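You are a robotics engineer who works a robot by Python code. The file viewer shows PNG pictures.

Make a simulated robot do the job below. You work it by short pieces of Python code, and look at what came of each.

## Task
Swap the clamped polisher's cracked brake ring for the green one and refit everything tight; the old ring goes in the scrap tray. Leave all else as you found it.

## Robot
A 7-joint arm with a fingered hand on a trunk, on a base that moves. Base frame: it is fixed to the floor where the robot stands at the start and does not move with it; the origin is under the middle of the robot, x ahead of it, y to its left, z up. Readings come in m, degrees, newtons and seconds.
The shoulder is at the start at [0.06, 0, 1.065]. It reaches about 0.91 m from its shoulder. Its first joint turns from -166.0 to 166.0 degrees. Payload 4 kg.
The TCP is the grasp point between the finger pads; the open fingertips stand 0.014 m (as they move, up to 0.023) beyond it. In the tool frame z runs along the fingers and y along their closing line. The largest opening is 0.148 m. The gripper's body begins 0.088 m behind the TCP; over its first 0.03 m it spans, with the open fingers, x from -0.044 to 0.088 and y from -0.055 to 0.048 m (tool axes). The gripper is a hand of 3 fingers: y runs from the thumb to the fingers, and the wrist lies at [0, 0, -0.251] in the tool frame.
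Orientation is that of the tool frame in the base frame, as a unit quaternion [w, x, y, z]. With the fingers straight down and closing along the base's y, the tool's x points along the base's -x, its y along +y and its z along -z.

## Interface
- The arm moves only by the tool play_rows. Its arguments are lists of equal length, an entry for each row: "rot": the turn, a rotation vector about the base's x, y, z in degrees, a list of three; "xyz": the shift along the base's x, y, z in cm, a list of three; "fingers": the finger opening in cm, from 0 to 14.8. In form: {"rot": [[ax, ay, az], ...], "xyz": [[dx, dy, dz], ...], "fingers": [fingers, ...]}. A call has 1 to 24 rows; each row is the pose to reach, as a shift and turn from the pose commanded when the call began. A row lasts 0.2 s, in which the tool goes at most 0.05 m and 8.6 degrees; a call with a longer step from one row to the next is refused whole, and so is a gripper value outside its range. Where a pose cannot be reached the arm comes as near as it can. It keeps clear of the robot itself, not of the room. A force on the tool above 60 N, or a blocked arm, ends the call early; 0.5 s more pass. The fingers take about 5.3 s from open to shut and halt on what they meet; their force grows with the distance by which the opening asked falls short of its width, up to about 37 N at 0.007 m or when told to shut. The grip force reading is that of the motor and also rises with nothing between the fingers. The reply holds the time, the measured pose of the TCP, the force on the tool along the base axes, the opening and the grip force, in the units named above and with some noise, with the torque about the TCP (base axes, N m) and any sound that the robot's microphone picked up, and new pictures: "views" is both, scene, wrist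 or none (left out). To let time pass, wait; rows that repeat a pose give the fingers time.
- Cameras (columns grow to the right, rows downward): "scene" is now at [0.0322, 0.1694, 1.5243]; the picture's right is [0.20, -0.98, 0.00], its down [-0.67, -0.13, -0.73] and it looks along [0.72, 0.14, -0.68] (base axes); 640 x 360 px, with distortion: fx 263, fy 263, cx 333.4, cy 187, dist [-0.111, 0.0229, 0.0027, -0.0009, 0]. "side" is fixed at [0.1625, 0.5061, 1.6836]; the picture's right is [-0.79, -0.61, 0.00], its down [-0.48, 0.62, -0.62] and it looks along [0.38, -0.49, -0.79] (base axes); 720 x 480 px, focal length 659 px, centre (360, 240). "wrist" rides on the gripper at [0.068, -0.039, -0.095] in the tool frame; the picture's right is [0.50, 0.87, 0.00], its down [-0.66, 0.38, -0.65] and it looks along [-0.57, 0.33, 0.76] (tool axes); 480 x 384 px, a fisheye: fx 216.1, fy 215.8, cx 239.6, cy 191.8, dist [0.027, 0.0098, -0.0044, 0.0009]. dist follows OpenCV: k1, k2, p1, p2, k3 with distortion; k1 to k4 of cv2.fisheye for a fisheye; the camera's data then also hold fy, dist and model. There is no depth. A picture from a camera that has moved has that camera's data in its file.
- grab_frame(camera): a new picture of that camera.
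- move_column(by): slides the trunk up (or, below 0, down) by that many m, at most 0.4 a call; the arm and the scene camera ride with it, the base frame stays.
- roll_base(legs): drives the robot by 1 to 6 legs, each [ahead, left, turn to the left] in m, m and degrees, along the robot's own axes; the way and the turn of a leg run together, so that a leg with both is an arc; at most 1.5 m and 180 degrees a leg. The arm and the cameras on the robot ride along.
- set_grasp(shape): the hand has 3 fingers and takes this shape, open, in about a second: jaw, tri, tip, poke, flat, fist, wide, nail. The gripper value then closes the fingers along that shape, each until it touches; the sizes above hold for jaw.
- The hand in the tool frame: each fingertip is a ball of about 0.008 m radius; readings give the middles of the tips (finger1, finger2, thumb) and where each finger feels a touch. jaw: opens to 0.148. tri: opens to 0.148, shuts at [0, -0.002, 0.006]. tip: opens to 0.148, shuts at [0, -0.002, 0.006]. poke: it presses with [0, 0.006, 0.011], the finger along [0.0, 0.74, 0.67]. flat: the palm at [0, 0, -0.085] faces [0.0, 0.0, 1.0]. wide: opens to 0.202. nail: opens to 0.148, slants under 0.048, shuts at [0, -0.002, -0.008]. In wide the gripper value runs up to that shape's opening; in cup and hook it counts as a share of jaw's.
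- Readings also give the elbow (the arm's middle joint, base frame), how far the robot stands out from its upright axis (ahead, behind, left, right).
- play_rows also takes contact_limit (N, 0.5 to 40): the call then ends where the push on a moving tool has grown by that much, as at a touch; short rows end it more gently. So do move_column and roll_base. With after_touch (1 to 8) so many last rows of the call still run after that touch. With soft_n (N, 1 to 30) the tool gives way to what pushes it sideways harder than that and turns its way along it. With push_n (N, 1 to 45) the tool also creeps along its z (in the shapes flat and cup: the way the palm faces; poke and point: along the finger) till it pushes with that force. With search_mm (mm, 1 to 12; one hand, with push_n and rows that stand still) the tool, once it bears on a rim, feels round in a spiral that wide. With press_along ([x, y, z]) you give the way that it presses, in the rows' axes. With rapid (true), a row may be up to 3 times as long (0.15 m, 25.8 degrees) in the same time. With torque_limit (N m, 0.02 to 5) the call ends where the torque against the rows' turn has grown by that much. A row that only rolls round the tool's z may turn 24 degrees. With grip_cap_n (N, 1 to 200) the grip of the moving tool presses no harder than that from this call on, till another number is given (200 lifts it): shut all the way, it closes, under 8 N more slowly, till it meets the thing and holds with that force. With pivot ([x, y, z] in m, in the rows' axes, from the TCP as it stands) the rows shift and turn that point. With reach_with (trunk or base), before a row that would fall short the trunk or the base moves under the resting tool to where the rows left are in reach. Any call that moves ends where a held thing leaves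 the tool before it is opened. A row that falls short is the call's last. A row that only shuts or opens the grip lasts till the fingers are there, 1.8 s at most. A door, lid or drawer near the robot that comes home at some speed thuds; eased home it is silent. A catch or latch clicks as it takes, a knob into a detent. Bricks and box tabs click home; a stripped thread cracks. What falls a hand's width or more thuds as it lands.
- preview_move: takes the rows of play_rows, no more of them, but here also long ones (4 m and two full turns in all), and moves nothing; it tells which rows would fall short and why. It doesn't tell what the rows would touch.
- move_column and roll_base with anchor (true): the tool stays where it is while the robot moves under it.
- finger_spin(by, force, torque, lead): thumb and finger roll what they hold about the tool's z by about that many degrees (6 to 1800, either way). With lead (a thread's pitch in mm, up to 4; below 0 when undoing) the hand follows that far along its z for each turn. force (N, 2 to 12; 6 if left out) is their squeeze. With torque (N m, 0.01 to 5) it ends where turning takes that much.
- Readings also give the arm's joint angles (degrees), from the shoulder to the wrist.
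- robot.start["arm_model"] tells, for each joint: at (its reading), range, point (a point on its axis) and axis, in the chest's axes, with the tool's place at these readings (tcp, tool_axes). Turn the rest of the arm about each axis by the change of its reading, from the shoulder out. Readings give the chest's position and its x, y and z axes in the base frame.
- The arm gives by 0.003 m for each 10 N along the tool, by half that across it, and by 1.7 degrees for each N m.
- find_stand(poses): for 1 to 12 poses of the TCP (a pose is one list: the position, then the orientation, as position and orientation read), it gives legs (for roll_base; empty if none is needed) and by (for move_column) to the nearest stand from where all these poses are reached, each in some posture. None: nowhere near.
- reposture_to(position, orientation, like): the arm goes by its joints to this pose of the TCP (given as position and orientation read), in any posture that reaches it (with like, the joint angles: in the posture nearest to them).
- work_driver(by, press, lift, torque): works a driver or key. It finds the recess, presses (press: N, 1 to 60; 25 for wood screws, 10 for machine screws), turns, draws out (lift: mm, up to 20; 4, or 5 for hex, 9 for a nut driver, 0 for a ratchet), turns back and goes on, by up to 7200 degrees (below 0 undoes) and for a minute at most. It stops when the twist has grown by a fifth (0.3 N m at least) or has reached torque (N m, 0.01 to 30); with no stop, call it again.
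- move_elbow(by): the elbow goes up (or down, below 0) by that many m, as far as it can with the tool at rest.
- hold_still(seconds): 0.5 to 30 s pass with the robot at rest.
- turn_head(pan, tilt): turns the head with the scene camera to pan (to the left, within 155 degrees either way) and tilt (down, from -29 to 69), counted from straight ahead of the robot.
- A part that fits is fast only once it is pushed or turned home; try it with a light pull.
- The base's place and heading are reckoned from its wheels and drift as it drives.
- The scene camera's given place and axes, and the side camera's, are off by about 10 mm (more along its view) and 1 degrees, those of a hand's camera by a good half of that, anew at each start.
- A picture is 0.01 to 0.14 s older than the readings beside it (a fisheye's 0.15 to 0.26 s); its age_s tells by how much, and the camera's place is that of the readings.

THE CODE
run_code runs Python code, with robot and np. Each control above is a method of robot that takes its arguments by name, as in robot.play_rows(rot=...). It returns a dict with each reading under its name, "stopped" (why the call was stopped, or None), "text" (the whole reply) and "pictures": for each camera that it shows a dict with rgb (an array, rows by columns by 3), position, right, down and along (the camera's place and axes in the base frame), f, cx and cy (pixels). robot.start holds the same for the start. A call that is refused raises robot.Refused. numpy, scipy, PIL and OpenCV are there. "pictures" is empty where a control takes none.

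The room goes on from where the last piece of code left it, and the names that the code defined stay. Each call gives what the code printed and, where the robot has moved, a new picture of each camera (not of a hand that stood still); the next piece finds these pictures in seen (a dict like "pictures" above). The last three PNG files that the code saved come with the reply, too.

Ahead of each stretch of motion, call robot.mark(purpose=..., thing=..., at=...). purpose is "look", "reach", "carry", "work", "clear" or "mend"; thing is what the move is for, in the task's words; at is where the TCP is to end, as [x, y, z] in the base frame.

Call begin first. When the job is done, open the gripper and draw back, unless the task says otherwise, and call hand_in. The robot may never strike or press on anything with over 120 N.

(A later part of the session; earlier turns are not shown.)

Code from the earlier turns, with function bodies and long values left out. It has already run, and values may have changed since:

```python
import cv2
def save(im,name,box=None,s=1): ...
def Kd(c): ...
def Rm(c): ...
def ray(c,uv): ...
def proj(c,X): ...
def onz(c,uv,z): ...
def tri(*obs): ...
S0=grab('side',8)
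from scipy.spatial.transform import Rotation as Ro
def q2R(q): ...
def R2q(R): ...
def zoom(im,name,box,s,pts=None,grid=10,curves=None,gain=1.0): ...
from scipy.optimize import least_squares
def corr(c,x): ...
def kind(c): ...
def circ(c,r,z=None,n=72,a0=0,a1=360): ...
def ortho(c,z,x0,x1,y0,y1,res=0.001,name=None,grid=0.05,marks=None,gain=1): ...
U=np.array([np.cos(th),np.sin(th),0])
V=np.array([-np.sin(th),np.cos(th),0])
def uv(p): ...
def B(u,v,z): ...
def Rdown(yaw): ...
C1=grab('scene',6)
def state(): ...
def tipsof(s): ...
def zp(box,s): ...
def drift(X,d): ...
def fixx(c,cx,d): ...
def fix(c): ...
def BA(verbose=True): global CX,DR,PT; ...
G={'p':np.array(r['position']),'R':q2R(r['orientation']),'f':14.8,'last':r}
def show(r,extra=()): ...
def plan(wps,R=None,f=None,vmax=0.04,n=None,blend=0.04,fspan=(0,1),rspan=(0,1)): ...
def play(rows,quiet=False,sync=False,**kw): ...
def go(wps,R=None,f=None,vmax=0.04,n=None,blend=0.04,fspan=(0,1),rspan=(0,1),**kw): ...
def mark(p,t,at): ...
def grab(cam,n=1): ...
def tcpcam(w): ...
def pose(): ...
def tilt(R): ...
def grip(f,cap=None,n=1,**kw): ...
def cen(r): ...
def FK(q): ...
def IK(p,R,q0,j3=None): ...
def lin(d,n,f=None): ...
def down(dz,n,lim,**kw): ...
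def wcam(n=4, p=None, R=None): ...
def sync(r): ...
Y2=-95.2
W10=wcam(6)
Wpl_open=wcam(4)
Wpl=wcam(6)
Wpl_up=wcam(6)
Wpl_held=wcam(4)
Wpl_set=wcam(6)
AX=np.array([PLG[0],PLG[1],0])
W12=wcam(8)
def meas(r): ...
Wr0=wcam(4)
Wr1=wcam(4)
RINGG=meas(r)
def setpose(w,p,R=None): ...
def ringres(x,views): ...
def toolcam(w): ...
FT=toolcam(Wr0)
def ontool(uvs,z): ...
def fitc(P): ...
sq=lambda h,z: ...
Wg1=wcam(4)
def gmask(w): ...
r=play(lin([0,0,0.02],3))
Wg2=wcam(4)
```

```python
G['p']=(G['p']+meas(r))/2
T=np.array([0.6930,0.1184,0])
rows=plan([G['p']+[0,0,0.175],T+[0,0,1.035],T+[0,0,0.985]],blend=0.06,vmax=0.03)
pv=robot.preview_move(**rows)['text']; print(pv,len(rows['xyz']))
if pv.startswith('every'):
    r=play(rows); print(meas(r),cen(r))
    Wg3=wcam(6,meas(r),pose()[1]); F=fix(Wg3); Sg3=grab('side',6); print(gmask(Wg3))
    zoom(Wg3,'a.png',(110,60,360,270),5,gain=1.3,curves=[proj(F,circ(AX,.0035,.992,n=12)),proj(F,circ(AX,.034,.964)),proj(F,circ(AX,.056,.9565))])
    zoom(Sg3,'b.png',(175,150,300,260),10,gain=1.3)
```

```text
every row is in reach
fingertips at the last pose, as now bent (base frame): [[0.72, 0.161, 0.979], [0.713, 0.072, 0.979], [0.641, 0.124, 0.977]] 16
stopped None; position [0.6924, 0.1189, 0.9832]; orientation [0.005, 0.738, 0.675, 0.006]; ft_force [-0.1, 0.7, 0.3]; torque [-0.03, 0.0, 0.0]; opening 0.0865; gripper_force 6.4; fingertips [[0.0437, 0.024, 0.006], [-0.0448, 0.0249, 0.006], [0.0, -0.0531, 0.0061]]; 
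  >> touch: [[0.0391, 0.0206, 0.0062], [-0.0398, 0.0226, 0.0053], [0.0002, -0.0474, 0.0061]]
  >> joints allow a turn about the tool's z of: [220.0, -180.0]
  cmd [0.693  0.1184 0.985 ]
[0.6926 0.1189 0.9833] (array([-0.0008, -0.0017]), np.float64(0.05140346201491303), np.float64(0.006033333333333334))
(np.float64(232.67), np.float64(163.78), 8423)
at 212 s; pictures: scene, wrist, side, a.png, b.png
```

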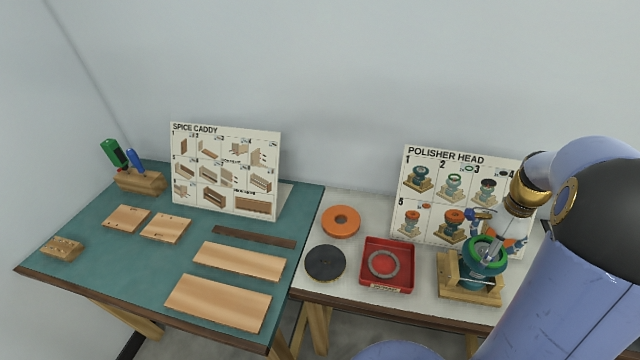

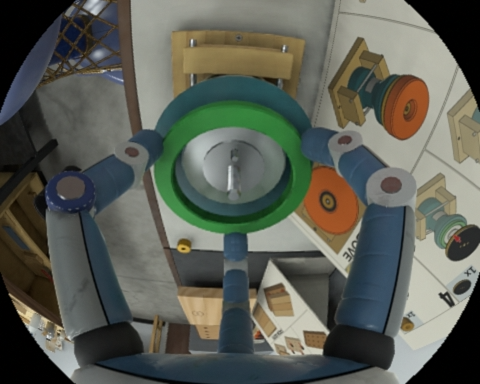

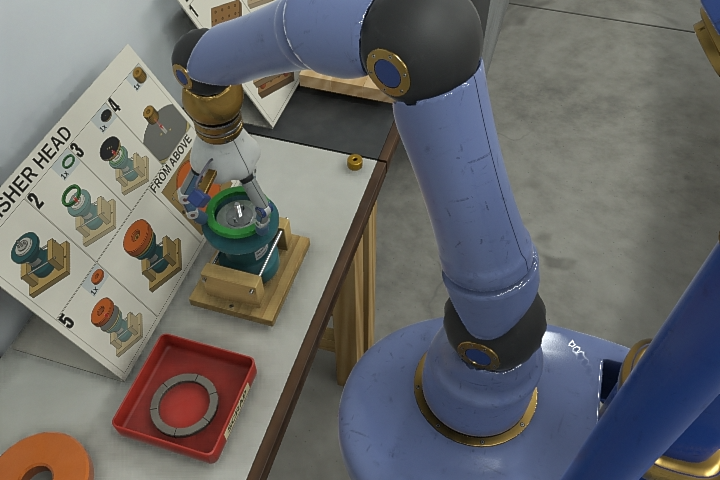

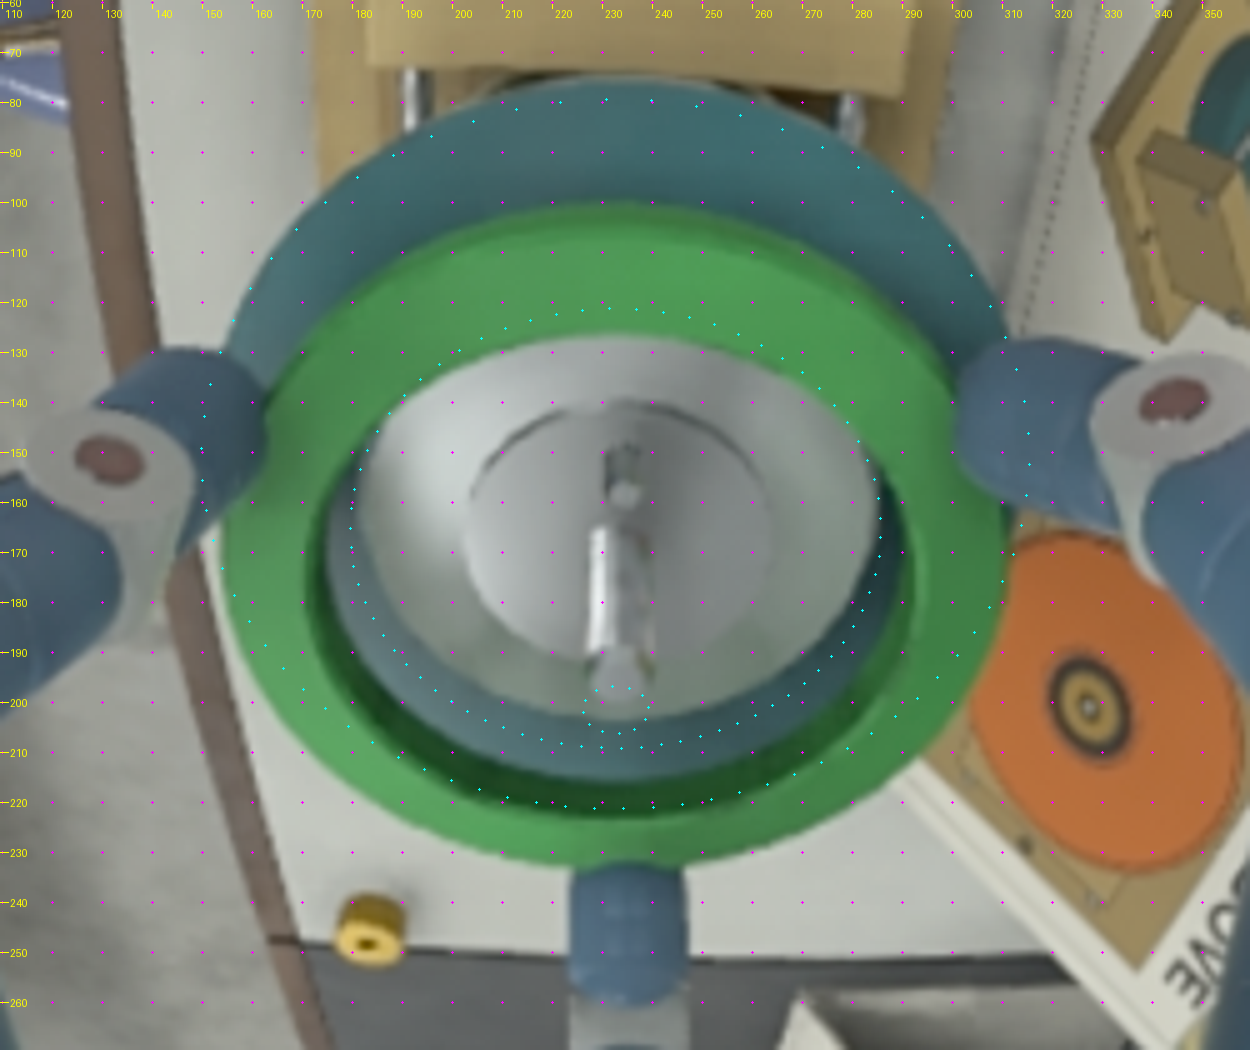

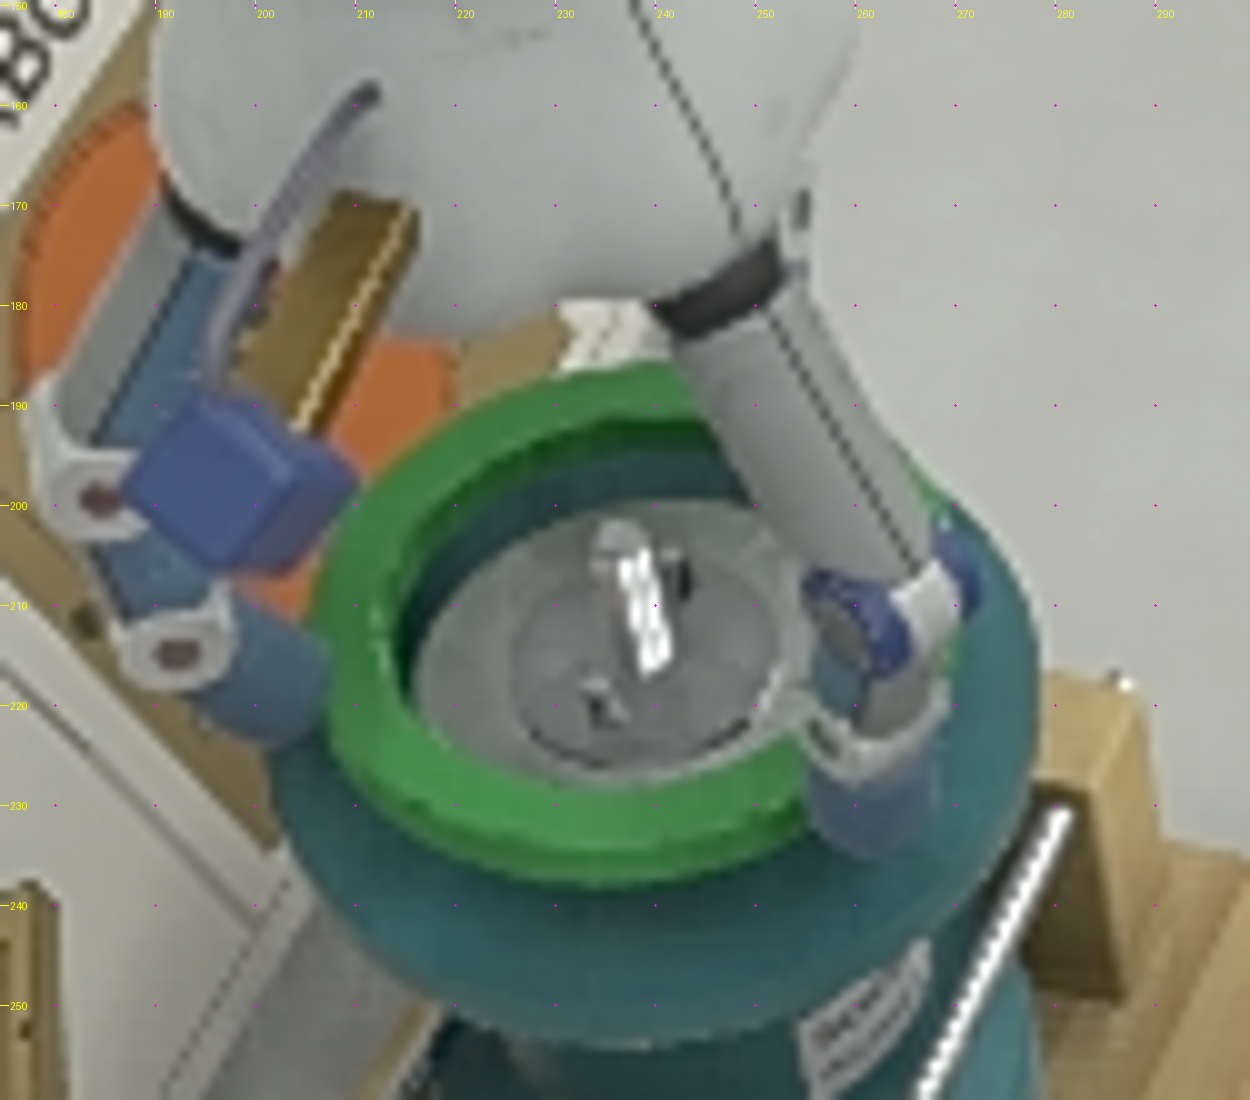

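```python
cardP=np.array([PT[k] for k in('cardTR','nuticon','padicon','ringicon')]); cc0=cardP.mean(0); cn=np.linalg.svd(cardP-cc0)[2][2]
def scene3d(F,uvs):
    d=ray(F,uvs); o=F['position']; out=np.full((len(d),3),np.nan)
    X=o+d*(((cc0-o)@cn)/(d@cn))[:,None]; ok=(X@V>-0.31)&(X@V<0.09)&(X[:,2]>0.825)&(X[:,2]<1.08)&(((X-o)*d).sum(1)>0); out[ok]=X[ok]
    return out
def gray(w): 
    g=cv2.cvtColor(w['rgb'],cv2.COLOR_RGB2GRAY).astype(np.float32); l=np.log(g+8); return np.clip(128+110*(l-cv2.GaussianBlur(l,(0,0),6)),0,255).astype(np.uint8)
def track(wa,wb,pa,pb0):
    pb,stt,err=cv2.calcOpticalFlowPyrLK(gray(wa),gray(wb),pa.astype(np.float32).reshape(-1,1,2),pb0.astype(np.float32).reshape(-1,1,2),winSize=(11,11),maxLevel=1,flags=cv2.OPTFLOW_USE_INITIAL_FLOW,criteria=(3,50,0.005))
    return pb.reshape(-1,2),stt.ravel()>0
# clamp features: triangulate from two heights
Ra=Rdown(Y2)
Aref=setpose(Wr0,np.array([0.6920,0.1180,0.9690]),Ra); Bref=setpose(Wpl_up,np.array([0.6921,0.1186,1.0171]),Ra)
jaw=np.array([[181.5,76],[296.5,83.5],[186,46],[299,54],[243,37.5],[172,31],[312,39],[193,42],[291,47]],float)
zoom(Wr0,'a.png',(160,20,320,100),8,pts=jaw)
X0=onz(fix(Aref),jaw,0.88); pb,ok=track(Aref,Bref,jaw,proj(fix(Bref),X0))
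for a_,b_ in zip(jaw,pb): X,e=tri((fix(Aref),a_),(fix(Bref),b_)); print(uv(X),e)
for a_,b_ in (((208,263.5),(455.5,250)),((261,276),(458.5,277.5)),((251,291),(448.5,276))): X,e=tri((fix(S0),a_),(fix(C1),b_)); print(uv(X),e)
```

```text
[ 0.6398 -0.084   0.8692] [array([-0.5, -0.5]), array([0.4, 0.5])]
[ 0.7347 -0.0789  0.8935] [array([ 0.2, -0.2]), array([-0.2,  0.2])]
[ 0.6395 -0.058   0.8487] [array([-0.3, -0.9]), array([0.3, 0.7])]
[ 0.7317 -0.0555  0.8963] [array([ 0.1, -0.2]), array([-0.1,  0.2])]
[ 0.6893 -0.0488  0.9347] [array([-0. , -0.4]), array([0. , 0.3])]
[ 0.6097 -0.0421  0.7887] [array([ 0. , -0.3]), array([-0. ,  0.3])]
[ 0.7539 -0.0402  0.8508] [array([ 0. , -0.5]), array([-0. ,  0.5])]
[ 0.6504 -0.0539  0.8712] [array([-0.1, -0.6]), array([0.1, 0.5])]
[ 0.7241 -0.0511  0.8999] [array([ 0.1, -0.5]), array([-0.1,  0.4])]
[ 0.7268 -0.0727  0.901 ] [array([-0.1, -0.4]), array([-0.2,  0.2])]
[ 0.6399 -0.0719  0.9058] [array([-0. , -0.1]), array([-0.,  0.])]
[ 0.6494 -0.0522  0.8896] [array([0.1, 0.2]), array([ 0.1, -0.1])]
at 212 s; pictures: a.png
```

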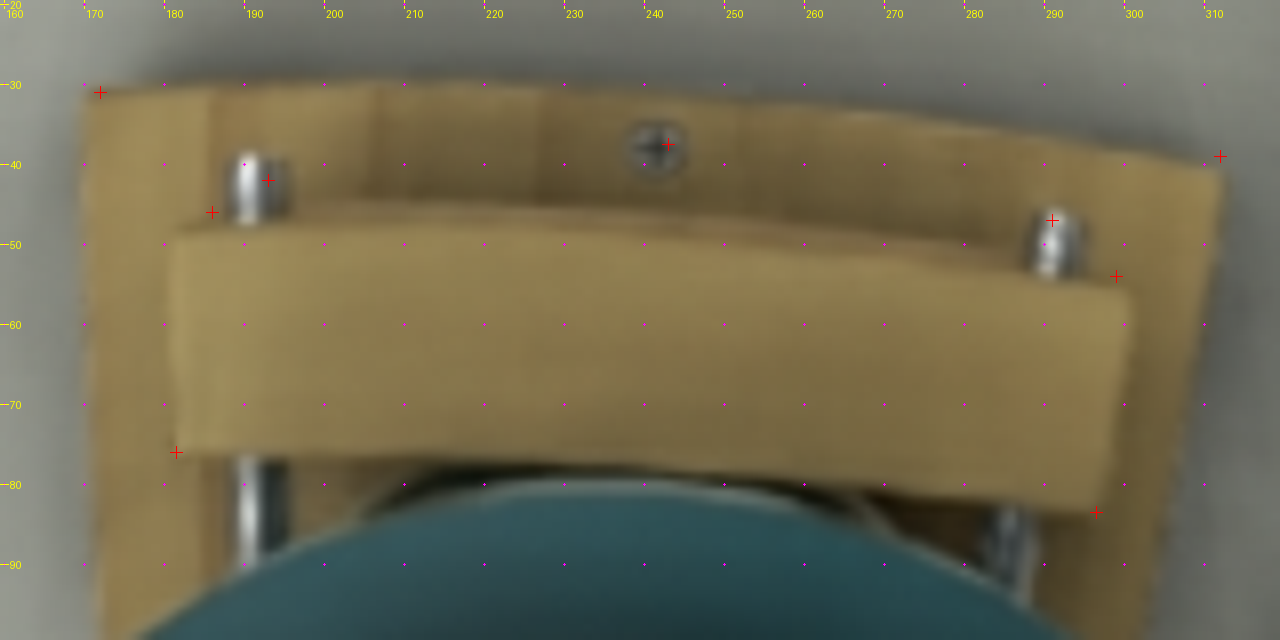

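```python
from scipy.ndimage import map_coordinates
def hp(w,s):
    g=cv2.cvtColor(w['rgb'],cv2.COLOR_RGB2GRAY).astype(np.float32); l=np.log(g+15); return cv2.GaussianBlur(l,(0,0),s)-cv2.GaussianBlur(l,(0,0),s*2.5+1)
MASK=np.zeros((384,480),np.uint8); cv2.circle(MASK,(240,192),238,1,-1); MASK[:6]=0; MASK[:,:6]=0; MASK[:,-6:]=0; MASK[340:]=0
cv2.ellipse(MASK,(235,160),(116,95),0,0,360,0,-1)
for pl in ([(160,150),(100,130),(66,190),(100,350)],[(310,145),(370,128),(398,188),(365,350)]): cv2.polylines(MASK,[np.array(pl,np.int32)],False,0,76)
cv2.line(MASK,(236,230),(236,384),0,50); cv2.circle(MASK,(186,246),22,0,-1)
def relpose(ref,cur,p0,R0):
    F=fix(ref); v,u=np.nonzero(MASK); sel=(u+v)%2==0; px=np.c_[u,v][sel].astype(float)
    X=scene3d(F,px); d=ray(F,px); dn=d[:,2]<-0.1
    def plane(z,u0,u1,v0,v1):
        Y=onz(F,px,z); ok=dn&(Y@U>u0)&(Y@U<u1)&(Y@V>v0)&(Y@V<v1); X[ok]=Y[ok]
    plane(0.82,0.555,0.585,-0.6,0.2); plane(0.82,0.555,0.78,-0.455,-0.425)
    plane(0.84,0.61,0.765,-0.12,-0.03); plane(0.89,0.64,0.735,-0.065,-0.049); plane(0.84,0.67,0.71,-0.058,-0.03); plane(0.903,0.635,0.74,-0.088,-0.058)
    ok=~np.isnan(X[:,0]); X=X[ok]; px=px[ok]
    x=np.zeros(6)
    for s_ in (2.5,1.2,0.8):
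        A=hp(ref,s_); Bi=hp(cur,s_); a=map_coordinates(A,px.T[::-1],order=1)
        def f(x):
            q=proj(fix(setpose(cur,p0+x[:3]/1000,Ro.from_rotvec(x[3:],degrees=True).as_matrix()@R0)),X)
            return np.r_[(map_coordinates(Bi,q.T[::-1],order=1,mode='nearest')-a)/0.02,np.repeat(x[3:]/0.15,30)]
        x=least_squares(f,x,loss='soft_l1',diff_step=None,x_scale=[1,1,1,.1,.1,.1],jac='3-point').x
    return p0+x[:3]/1000,Ro.from_rotvec(x[3:],degrees=True).as_matrix()@R0
for nm,w,p0 in (('Wr1',Wr1,RINGG),('W12',W12,np.array([.6939,.1195,1.001])),('Wpl',Wpl,np.array([.6919,.1177,.9803])),('Wpl_open',Wpl_open,np.array([.6926,.1171,.98])),('W10',W10,np.array([.6914,.1166,1.0045])),('Wpl_up',Wpl_up,np.array([.692,.1188,1.0173]))):
    p,R=relpose(Aref,w,p0,Ra); print(nm,p0,p,np.degrees(Ro.from_matrix(R@Ra.T).as_rotvec()))
p,R=relpose(Aref,Wg3,meas(r),pose()[1]); print(meas(r),p,np.degrees(Ro.from_matrix(R@Ra.T).as_rotvec()),np.degrees(Ro.from_matrix(pose()[1]@Ra.T).as_rotvec()))
```

```text
Wr1 [0.6907 0.118  0.9723] [0.6912 0.1175 0.9714] [-0.0037  0.0294  0.0604]
W12 [0.6939 0.1195 1.001 ] [0.6931 0.1192 1.0008] [ 0.0848  0.1354 -0.0289]
Wpl [0.6919 0.1177 0.9803] [0.6922 0.1176 0.9797] [0.0272 0.0199 0.0126]
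Wpl_open [0.6926 0.1171 0.98  ] [0.6923 0.1169 0.9796] [-0.0055  0.0691 -0.0047]
W10 [0.6914 0.1166 1.0045] [0.6914 0.1163 1.0033] [ 0.0029  0.0082 -0.0515]
Wpl_up [0.692  0.1188 1.0173] [0.6929 0.1185 1.0157] [ 0.0218 -0.0605 -0.0134]
[0.6926 0.1189 0.9833] [0.6926 0.1188 0.9862] [-0.014  -0.9366 -0.0674] [ 0.0912 -0.9151  0.0474]
at 212 s; pictures: none, as the robot has not moved
```

```python
G['p']=p.copy()
mark('carry','green brake ring',[0.6928,0.1184,0.970])
r=play(lin([0.0002,-0.0004,-0.019],10),contact_limit=4); print(meas(r),cen(r))
Wg4=wcam(6); p,R=relpose(Aref,Wg4,meas(r),pose()[1]); print(p,gmask(Wg4))
zoom(Wg4,'a.png',(110,60,360,270),5,gain=1.3); Sg4=grab('side',6); zoom(Sg4,'b.png',(175,160,290,260),11,gain=1.3)
```

```text
stopped stopped in row 9: the force on the tool changed by as much as was asked; the commanded pose now lies on the row's line, as far along as the tool got; position [0.6922, 0.1184, 0.9688]; orientation [0.005, 0.738, 0.675, 0.006]; ft_force [0.6, 1.0, 1.4]; torque [-0.01, -0.01, 0.01]; opening 0.0864; gripper_force 6.6; fingertips [[0.0426, 0.0246, 0.006], [-0.0448, 0.0249, 0.006], [0.0, -0.0531, 0.0061]]; 
  >> touch: [[0.0374, 0.0219, 0.0067], [-0.0404, 0.0213, 0.006], [0.0006, -0.0479, 0.0071]]
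  >> joints allow a turn about the tool's z of: [220.0, -190.0]
  >> stopped in row 9: the force on the tool changed by as much as was asked; the commanded pose now lies on the row's line, as far along as the tool got
  cmd [0.6922 0.1184 0.9688]
[0.6919 0.1187 0.9691] (array([-0.0012, -0.0019]), np.float64(0.051195137299742344), np.float64(0.006033333333333334))
[0.6928 0.1181 0.9694] (np.float64(231.98), np.float64(160.7), 8179)
at 215 s; pictures: scene, wrist, side, a.png, b.png
```

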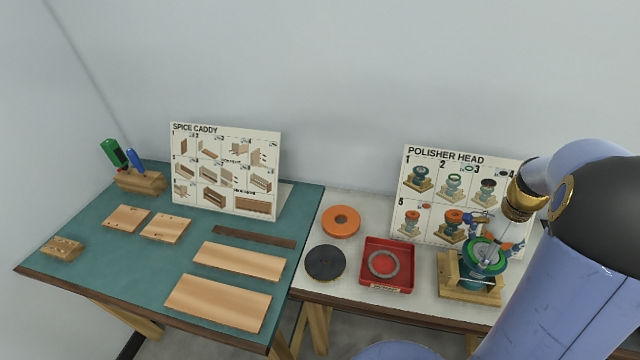

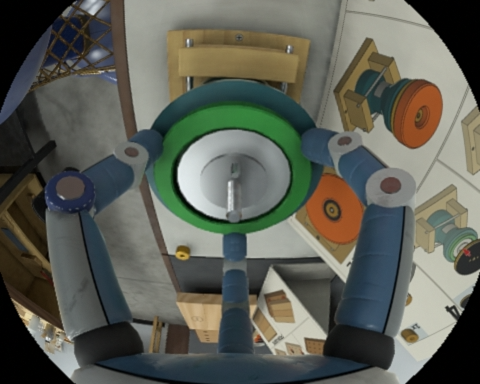

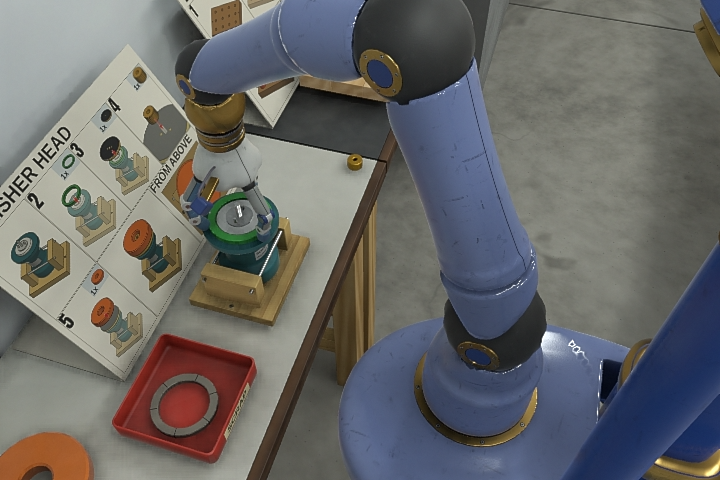

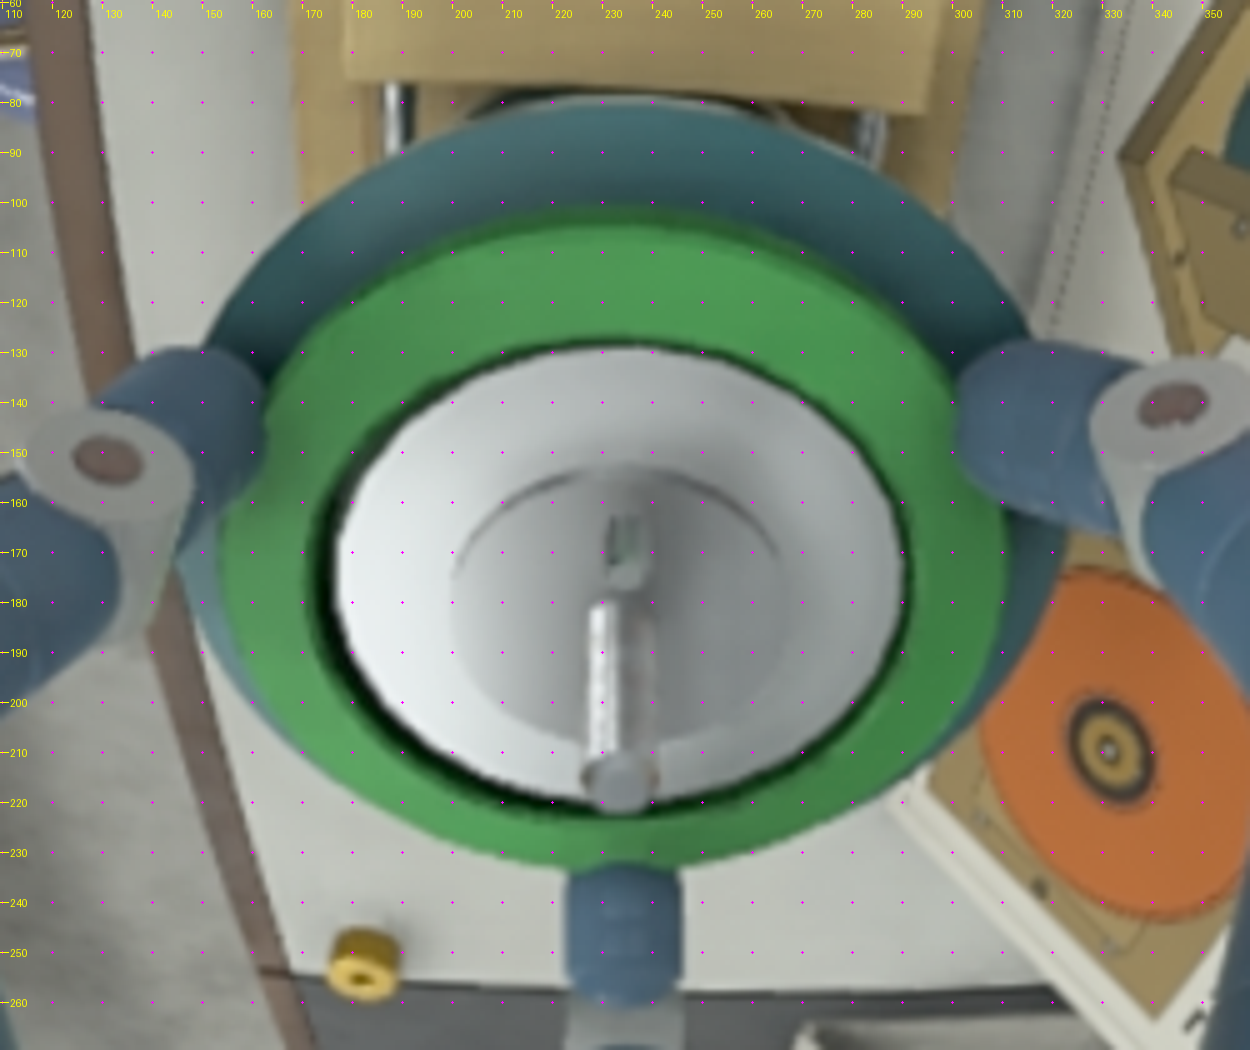

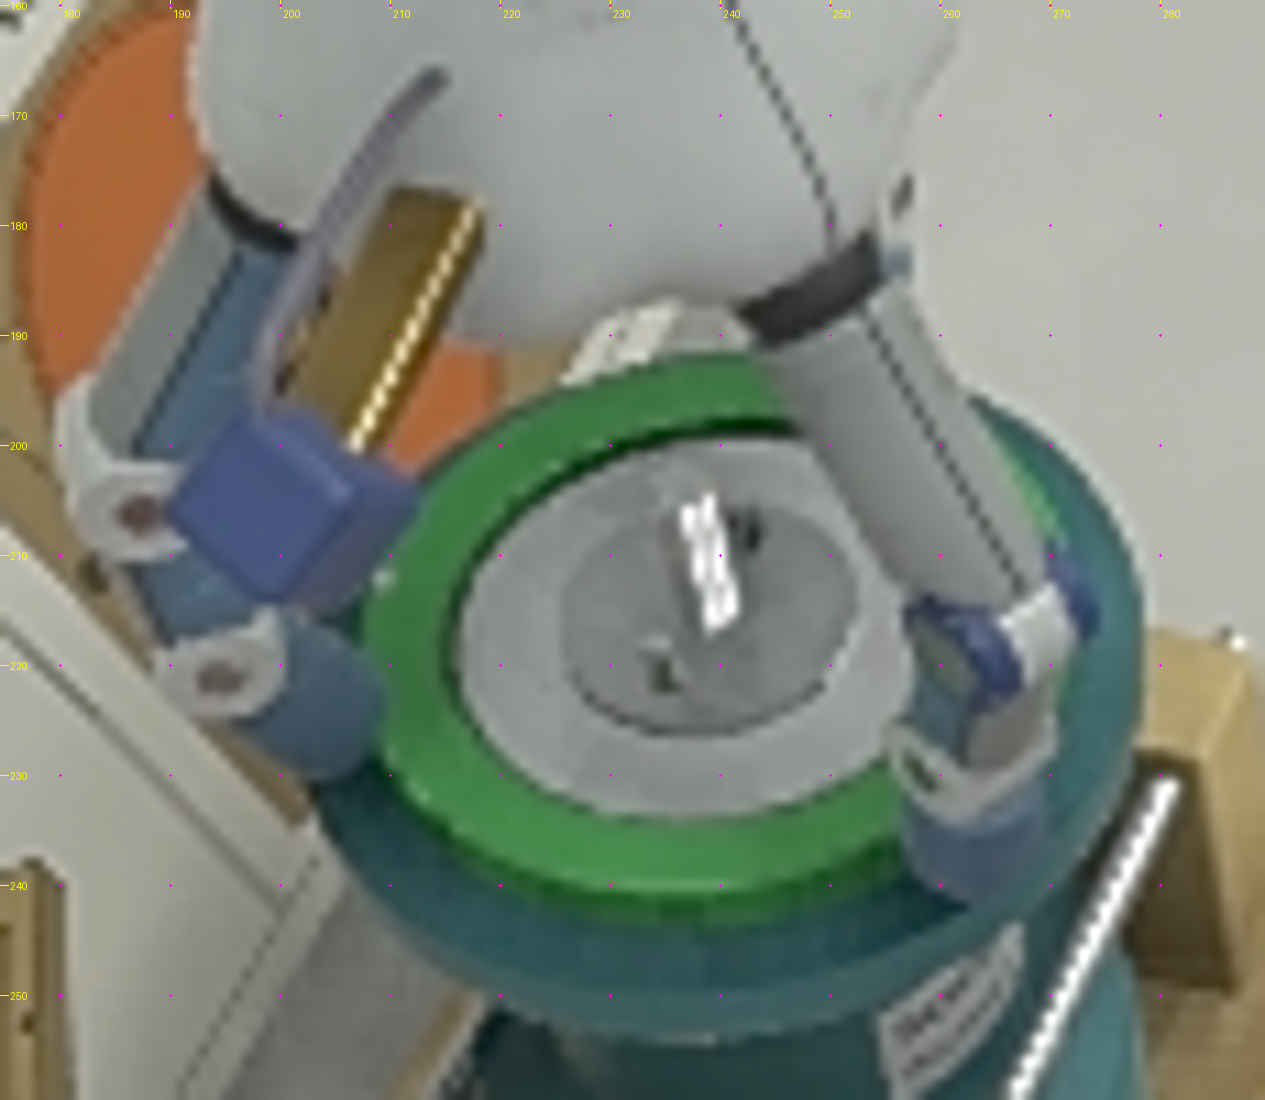

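```python
G['p']=np.array([0.6924,0.1183,0.9690])
mark('clear','green brake ring',G['p']+[0,0,0.001])
r=play(dict(rot=[[0,0,0]],xyz=[[0,0,0]],fingers=[10.5]))
PLS=np.array([0.5179,0.4925,0.8355])
if r['gripper_force']<1:
    mark('reach','backing plate',PLS)
    rows=plan([G['p']+[0,0,0.07],B(.66,.18,1.03),PLS+[0,0,0.12],PLS+[0,0,0.018]],Ra,f=14.1,blend=0.06,fspan=(0,0.5))
    pv=robot.preview_move(**rows)['text']; print(pv,len(rows['xyz']))
    if pv.startswith('every'):
        r=play(rows); print(meas(r),cen(r))
        Wp0=wcam(6,meas(r)); Cp0=grab('scene',6)
def holes(w,guess):
    a=w['rgb'].astype(float); out=[]
    for (u0,v0),rad in zip(guess,(8,10.5,7)):
        for it in range(3):
            v,u=np.mgrid[int(v0)-14:int(v0)+15,int(u0)-14:int(u0)+15]; b=a[v,u,2]; rr=np.hypot(u-u0,(v-v0)*1.15)
            bg=np.median(b[(rr>rad)&(rr<rad+3)]); m=np.clip((bg-b)/bg-0.15,0,0.3)*(rr<rad); u0,v0=(m*u).sum()/m.sum(),(m*v).sum()/m.sum()
        out.append((u0,v0))
    return np.array(out)
def platepose(w,z):
    g_=proj(FT,HM-[0,0,HM[0,2]]+[0,0,z]); h=holes(w,g_); X=ontool(h,z); d=X[0]-X[2]
    return X[1]*.5+X[[0,2]].mean(0)*.5,np.degrees(np.arctan2(d[1],d[0])),np.linalg.norm(d),h
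HM=ontool(holes(Wpl_up,[(237,168),(234.5,186),(232.5,203)]),0.0025)
for nm,w,z in(('up',Wpl_up,.0025),('held',Wpl_held,.0025),('set',Wpl_set,.0035),('now',Wp0,.0035+meas(r)[2]-.8356)): print(nm,*platepose(w,z)[:3])
zoom(Wp0,'a.png',(90,50,390,290),4,gain=1.3,pts=platepose(Wp0,.0035+meas(r)[2]-.8356)[3]); zoom(Cp0,'b.png',(455,222,525,285),14,gain=1.3)
```

```text
stopped None; position [0.6922, 0.1184, 0.9686]; orientation [0.005, 0.738, 0.675, 0.006]; ft_force [0.2, -0.1, -0.2]; torque [0.01, 0.01, 0.0]; opening 0.1044; gripper_force 0.0; fingertips [[0.0524, 0.0301, 0.0066], [-0.052, 0.0298, 0.0057], [0.0002, -0.0601, 0.0054]]; 
  >> mean force: [0.29, 0.03, 0.37]
  >> joints allow a turn about the tool's z of: [220.0, -190.0]
  cmd [0.6924 0.1183 0.969 ]
every row is in reach
fingertips at the last pose, as now bent (base frame): [[0.553, 0.542, 0.849], [0.543, 0.439, 0.849], [0.458, 0.499, 0.848]] 17
stopped None; position [0.5171, 0.4929, 0.8533]; orientation [0.0, 0.739, 0.674, -0.001]; ft_force [-0.6, 0.7, 0.1]; torque [0.01, -0.02, -0.03]; opening 0.1405; gripper_force 0.0; fingertips [[0.0676, 0.039, 0.0069], [-0.0675, 0.0385, 0.0051], [-0.0004, -0.0796, 0.0059]]; 
  >> joints allow a turn about the tool's z of: [160.0, -290.0]
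  cmd [0.5179 0.4925 0.8535]
[0.5171 0.493  0.8525] (array([ 0.0002, -0.0011]), np.float64(0.07845370072173273), np.float64(0.005966666666666666))
up [0.0003 0.0001 0.0025] -24.287391203134614 0.025988212351026798
held [ 0.0004 -0.0002  0.0025] -24.75817523643138 0.025952242360850673
set [ 0.0001 -0.      0.0035] -25.034419412940192 0.025880451219252167
now [0.0004 0.0009 0.0204] -24.8261742112416 0.025664315464423278
at 220 s; pictures: scene, wrist, side, a.png, b.png
```

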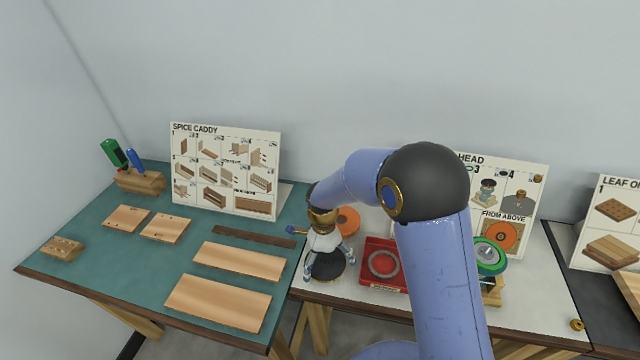

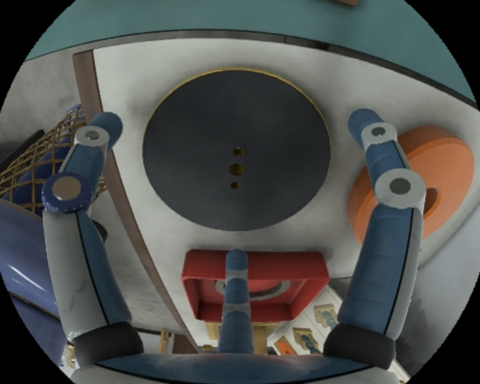

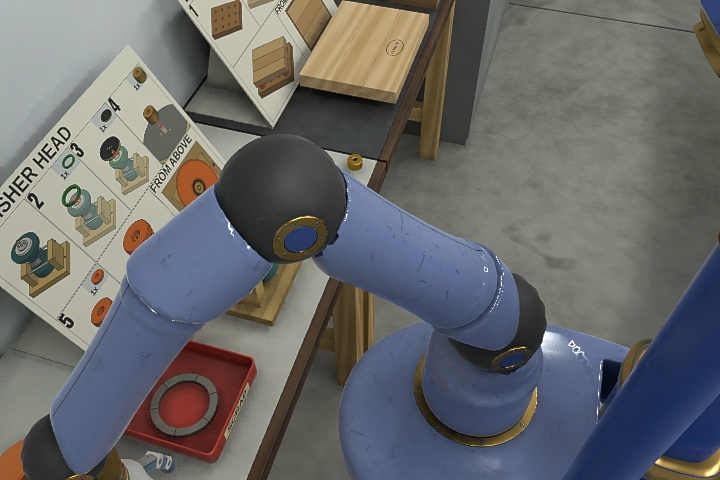

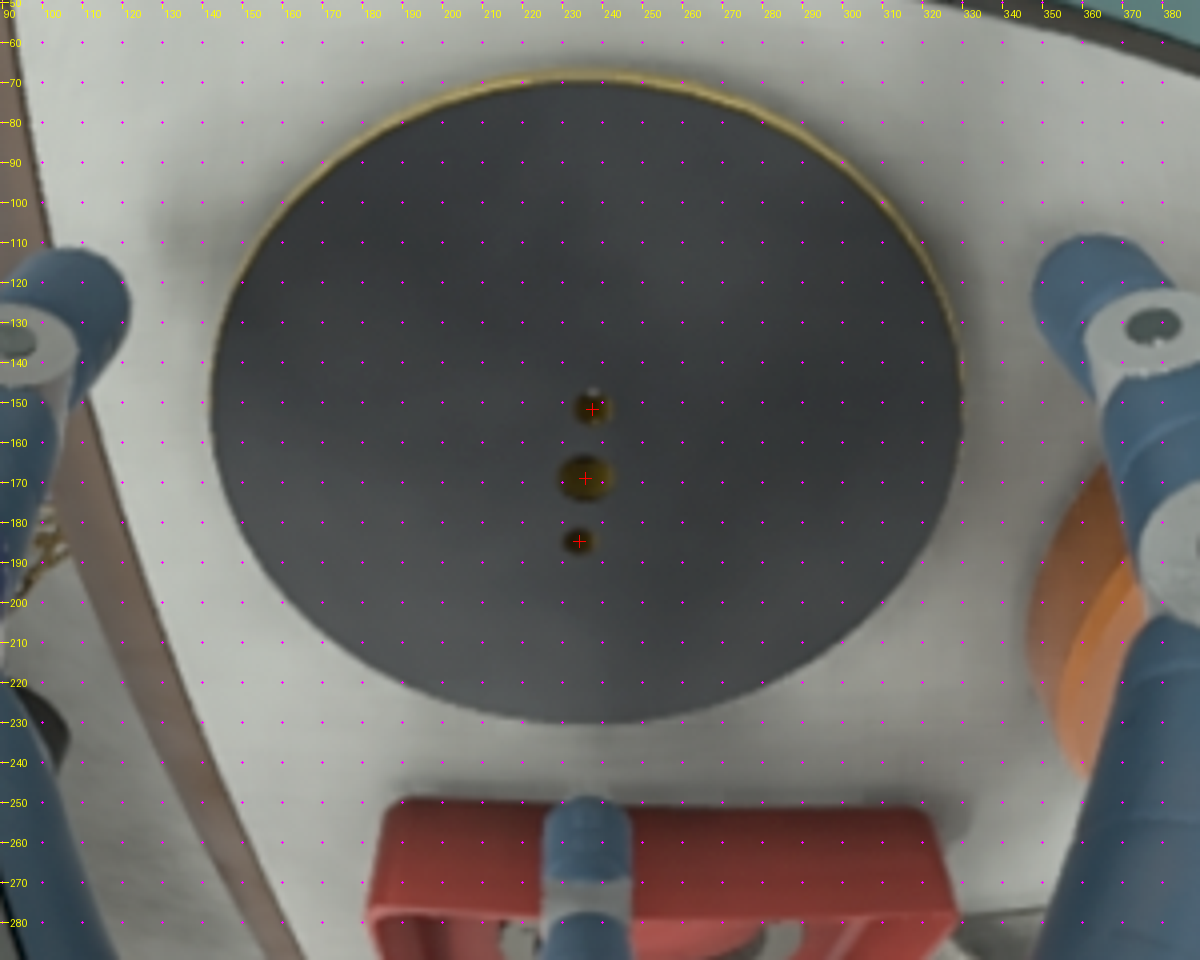

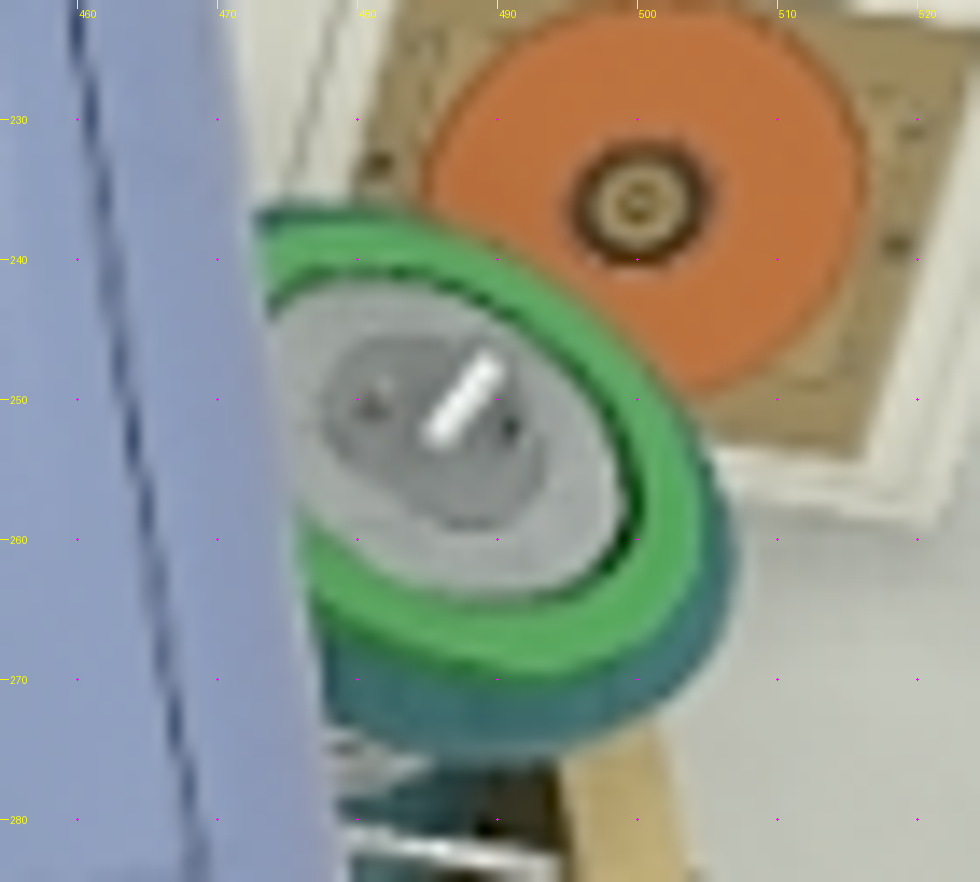

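```python
r=go([G['p']+[0.0008,0,-0.012]],f=13.5,vmax=0.01)
r=down(0.009,6,2.0); print(meas(r))
r=grip(11.0,18); print(meas(r),cen(r))
Wp1=wcam(6); print(platepose(Wp1,.0035)[:3])
```

```text
stopped None; position [0.5174, 0.4912, 0.8411]; orientation [0.0, 0.739, 0.674, -0.001]; ft_force [-0.6, -0.2, 0.3]; torque [-0.05, -0.01, 0.01]; opening 0.1341; gripper_force 0.1; fingertips [[0.0641, 0.0364, 0.0073], [-0.0634, 0.0368, 0.0073], [-0.0002, -0.0736, 0.0055]]; 
  >> joints allow a turn about the tool's z of: [160.0, -290.0]
  cmd [0.5187 0.4925 0.8415]
stopped stopped in row 6: the force on the tool changed by as much as was asked; the commanded pose now lies on the row's line, as far along as the tool got; position [0.5183, 0.4944, 0.8343]; orientation [0.0, 0.739, 0.674, -0.001]; ft_force [0.4, -0.3, -0.1]; torque [0.02, 0.02, 0.02]; opening 0.1347; gripper_force 0.0; fingertips [[0.0651, 0.0377, 0.006], [-0.0661, 0.0388, 0.0056], [-0.0001, -0.0761, 0.0063]]; 
  >> joints allow a turn about the tool's z of: [160.0, -290.0]
  >> stopped in row 6: the force on the tool changed by as much as was asked; the commanded pose now lies on the row's line, as far along as the tool got
  cmd [0.5183 0.4944 0.8343]
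[0.5183 0.4943 0.8338]
stopped None; position [0.5187, 0.4935, 0.8349]; orientation [0.0, 0.739, 0.674, 0.001]; ft_force [1.3, -0.8, 3.6]; torque [-0.02, -0.09, 0.0]; opening 0.1174; gripper_force 17.8; fingertips [[0.0561, 0.0319, 0.0059], [-0.0565, 0.0327, 0.0058], [0.0, -0.0668, 0.0073]]; 
  >> mean force: [0.48, 0.12, 2.33]
  >> touch: [[0.0528, 0.0306, 0.0064], [-0.0535, 0.0301, 0.0068], [0.001, -0.0618, 0.0039]]
  >> joints allow a turn about the tool's z of: [160.0, -290.0]
  cmd [0.5187 0.4925 0.8338]
[0.5193 0.4933 0.8346] (array([-0.0004, -0.0013]), np.float64(0.06554397200735183), np.float64(0.006333333333333333))
(array([-0.0012, -0.0005,  0.0035]), np.float64(-23.65421244682606), np.float64(0.026201531726162918))
at 224 s; pictures: scene, wrist, side
```

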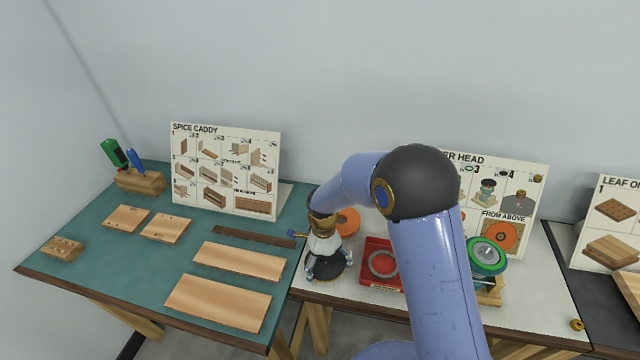

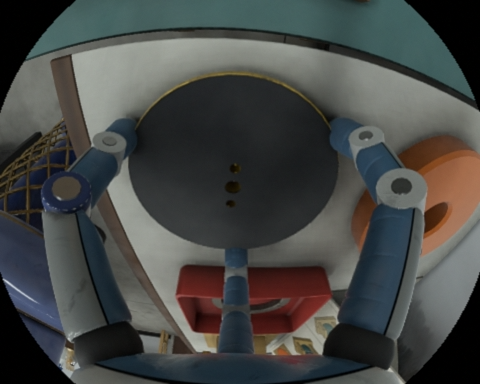

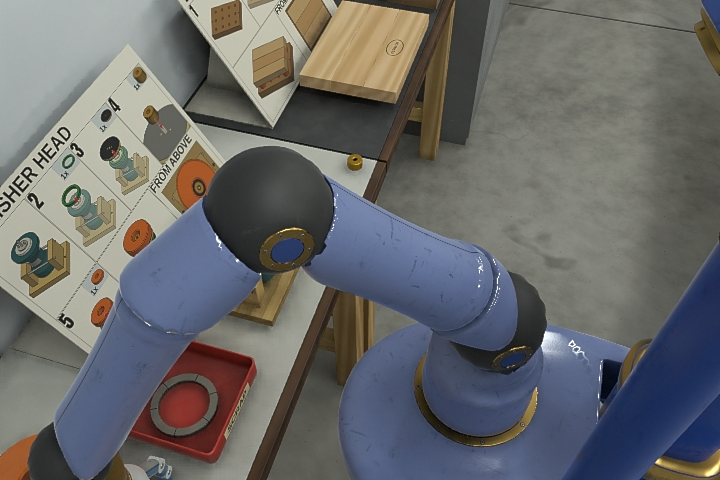

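```python
G['p']=(G['p']+meas(r))/2
mark('carry','backing plate',[0.6925,0.118,0.980])
r=go([G['p']+[0,0,0.025]],vmax=0.012)
Wp2=wcam(6); pp=platepose(Wp2,.003); print(pp[:3])
if not r['stopped'] and r['gripper_force']>10 and np.abs(pp[0][:2]).max()<0.003:
    T=np.array([0.6922,0.1176,0])+Ra@(np.array([0.0003,0.0001,0])-np.r_[pp[0][:2],0]); print(T)
    rows=plan([G['p']+[0,0,0.12],B(.665,.14,1.045),T+[0,0,1.05],T+[0,0,1.014]],blend=0.06,vmax=0.03)
    pv=robot.preview_move(**rows)['text']; print(pv,len(rows['xyz']))
    if pv.startswith('every'):
        r=play(rows); print(meas(r),cen(r))
        Wp3=wcam(8); Sp3=grab('side',8); print(platepose(Wp3,.003)[:3])
        Uref=setpose(Wpl_up,np.array([0.6929,0.1185,1.0157]),Ra); Pref=setpose(Wpl,np.array([0.6922,0.1176,0.9797]),Ra)
        for ref in (Aref,Uref,Pref):
            p,R=relpose(ref,Wp3,meas(r),pose()[1]); print(p,np.degrees(Ro.from_matrix(R@Ra.T).as_rotvec()))
        zoom(Sp3,'b.png',(165,140,300,265),9,gain=1.3)
```

```text
stopped None; position [0.5202, 0.4945, 0.8571]; orientation [-0.001, 0.739, 0.674, 0.0]; ft_force [0.8, 0.0, -0.3]; torque [0.03, 0.0, -0.01]; opening 0.1169; gripper_force 17.6; fingertips [[0.0561, 0.0319, 0.0059], [-0.0565, 0.0327, 0.0058], [0.0, -0.0668, 0.0073]]; 
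  >> touch: [[0.0522, 0.0298, 0.0065], [-0.0526, 0.0297, 0.0066], [0.0007, -0.0621, 0.0048]]
  >> joints allow a turn about the tool's z of: [160.0, -290.0]
  cmd [0.519  0.4929 0.8592]
(array([-0.0008, -0.0007,  0.003 ]), np.float64(-23.551197478890824), np.float64(0.026177448683111382))
[0.6931 0.1187 0.    ]
every row is in reach
fingertips at the last pose, as now bent (base frame): [[0.73, 0.172, 1.008], [0.721, 0.059, 1.008], [0.626, 0.125, 1.007]] 21
stopped None; position [0.691, 0.1203, 1.0131]; orientation [0.001, 0.739, 0.674, 0.0]; ft_force [-0.1, 0.4, -1.0]; torque [-0.01, 0.03, 0.01]; opening 0.1169; gripper_force 18.0; fingertips [[0.0561, 0.0319, 0.0059], [-0.0565, 0.0327, 0.0058], [0.0, -0.0668, 0.0073]]; 
  >> touch: [[0.0522, 0.0314, 0.0055], [-0.0535, 0.0302, 0.0056], [0.0009, -0.0614, 0.0051]]
  >> joints allow a turn about the tool's z of: [220.0, -180.0]
  cmd [0.6931 0.1187 1.014 ]
[0.6917 0.1206 1.0126] (array([-0.0004, -0.0013]), np.float64(0.06554397200735183), np.float64(0.006333333333333333))
(array([-0.0009, -0.0006,  0.003 ]), np.float64(-23.336563974504173), np.float64(0.026261541466408352))
[0.6924 0.1193 1.0125] [ 0.002   0.0282 -0.1164]
[0.6924 0.1194 1.0125] [-0.026   0.0946 -0.0975]
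[0.6924 0.1194 1.0124] [-0.0297  0.0123 -0.1272]
at 230 s; pictures: scene, wrist, side, b.png
```

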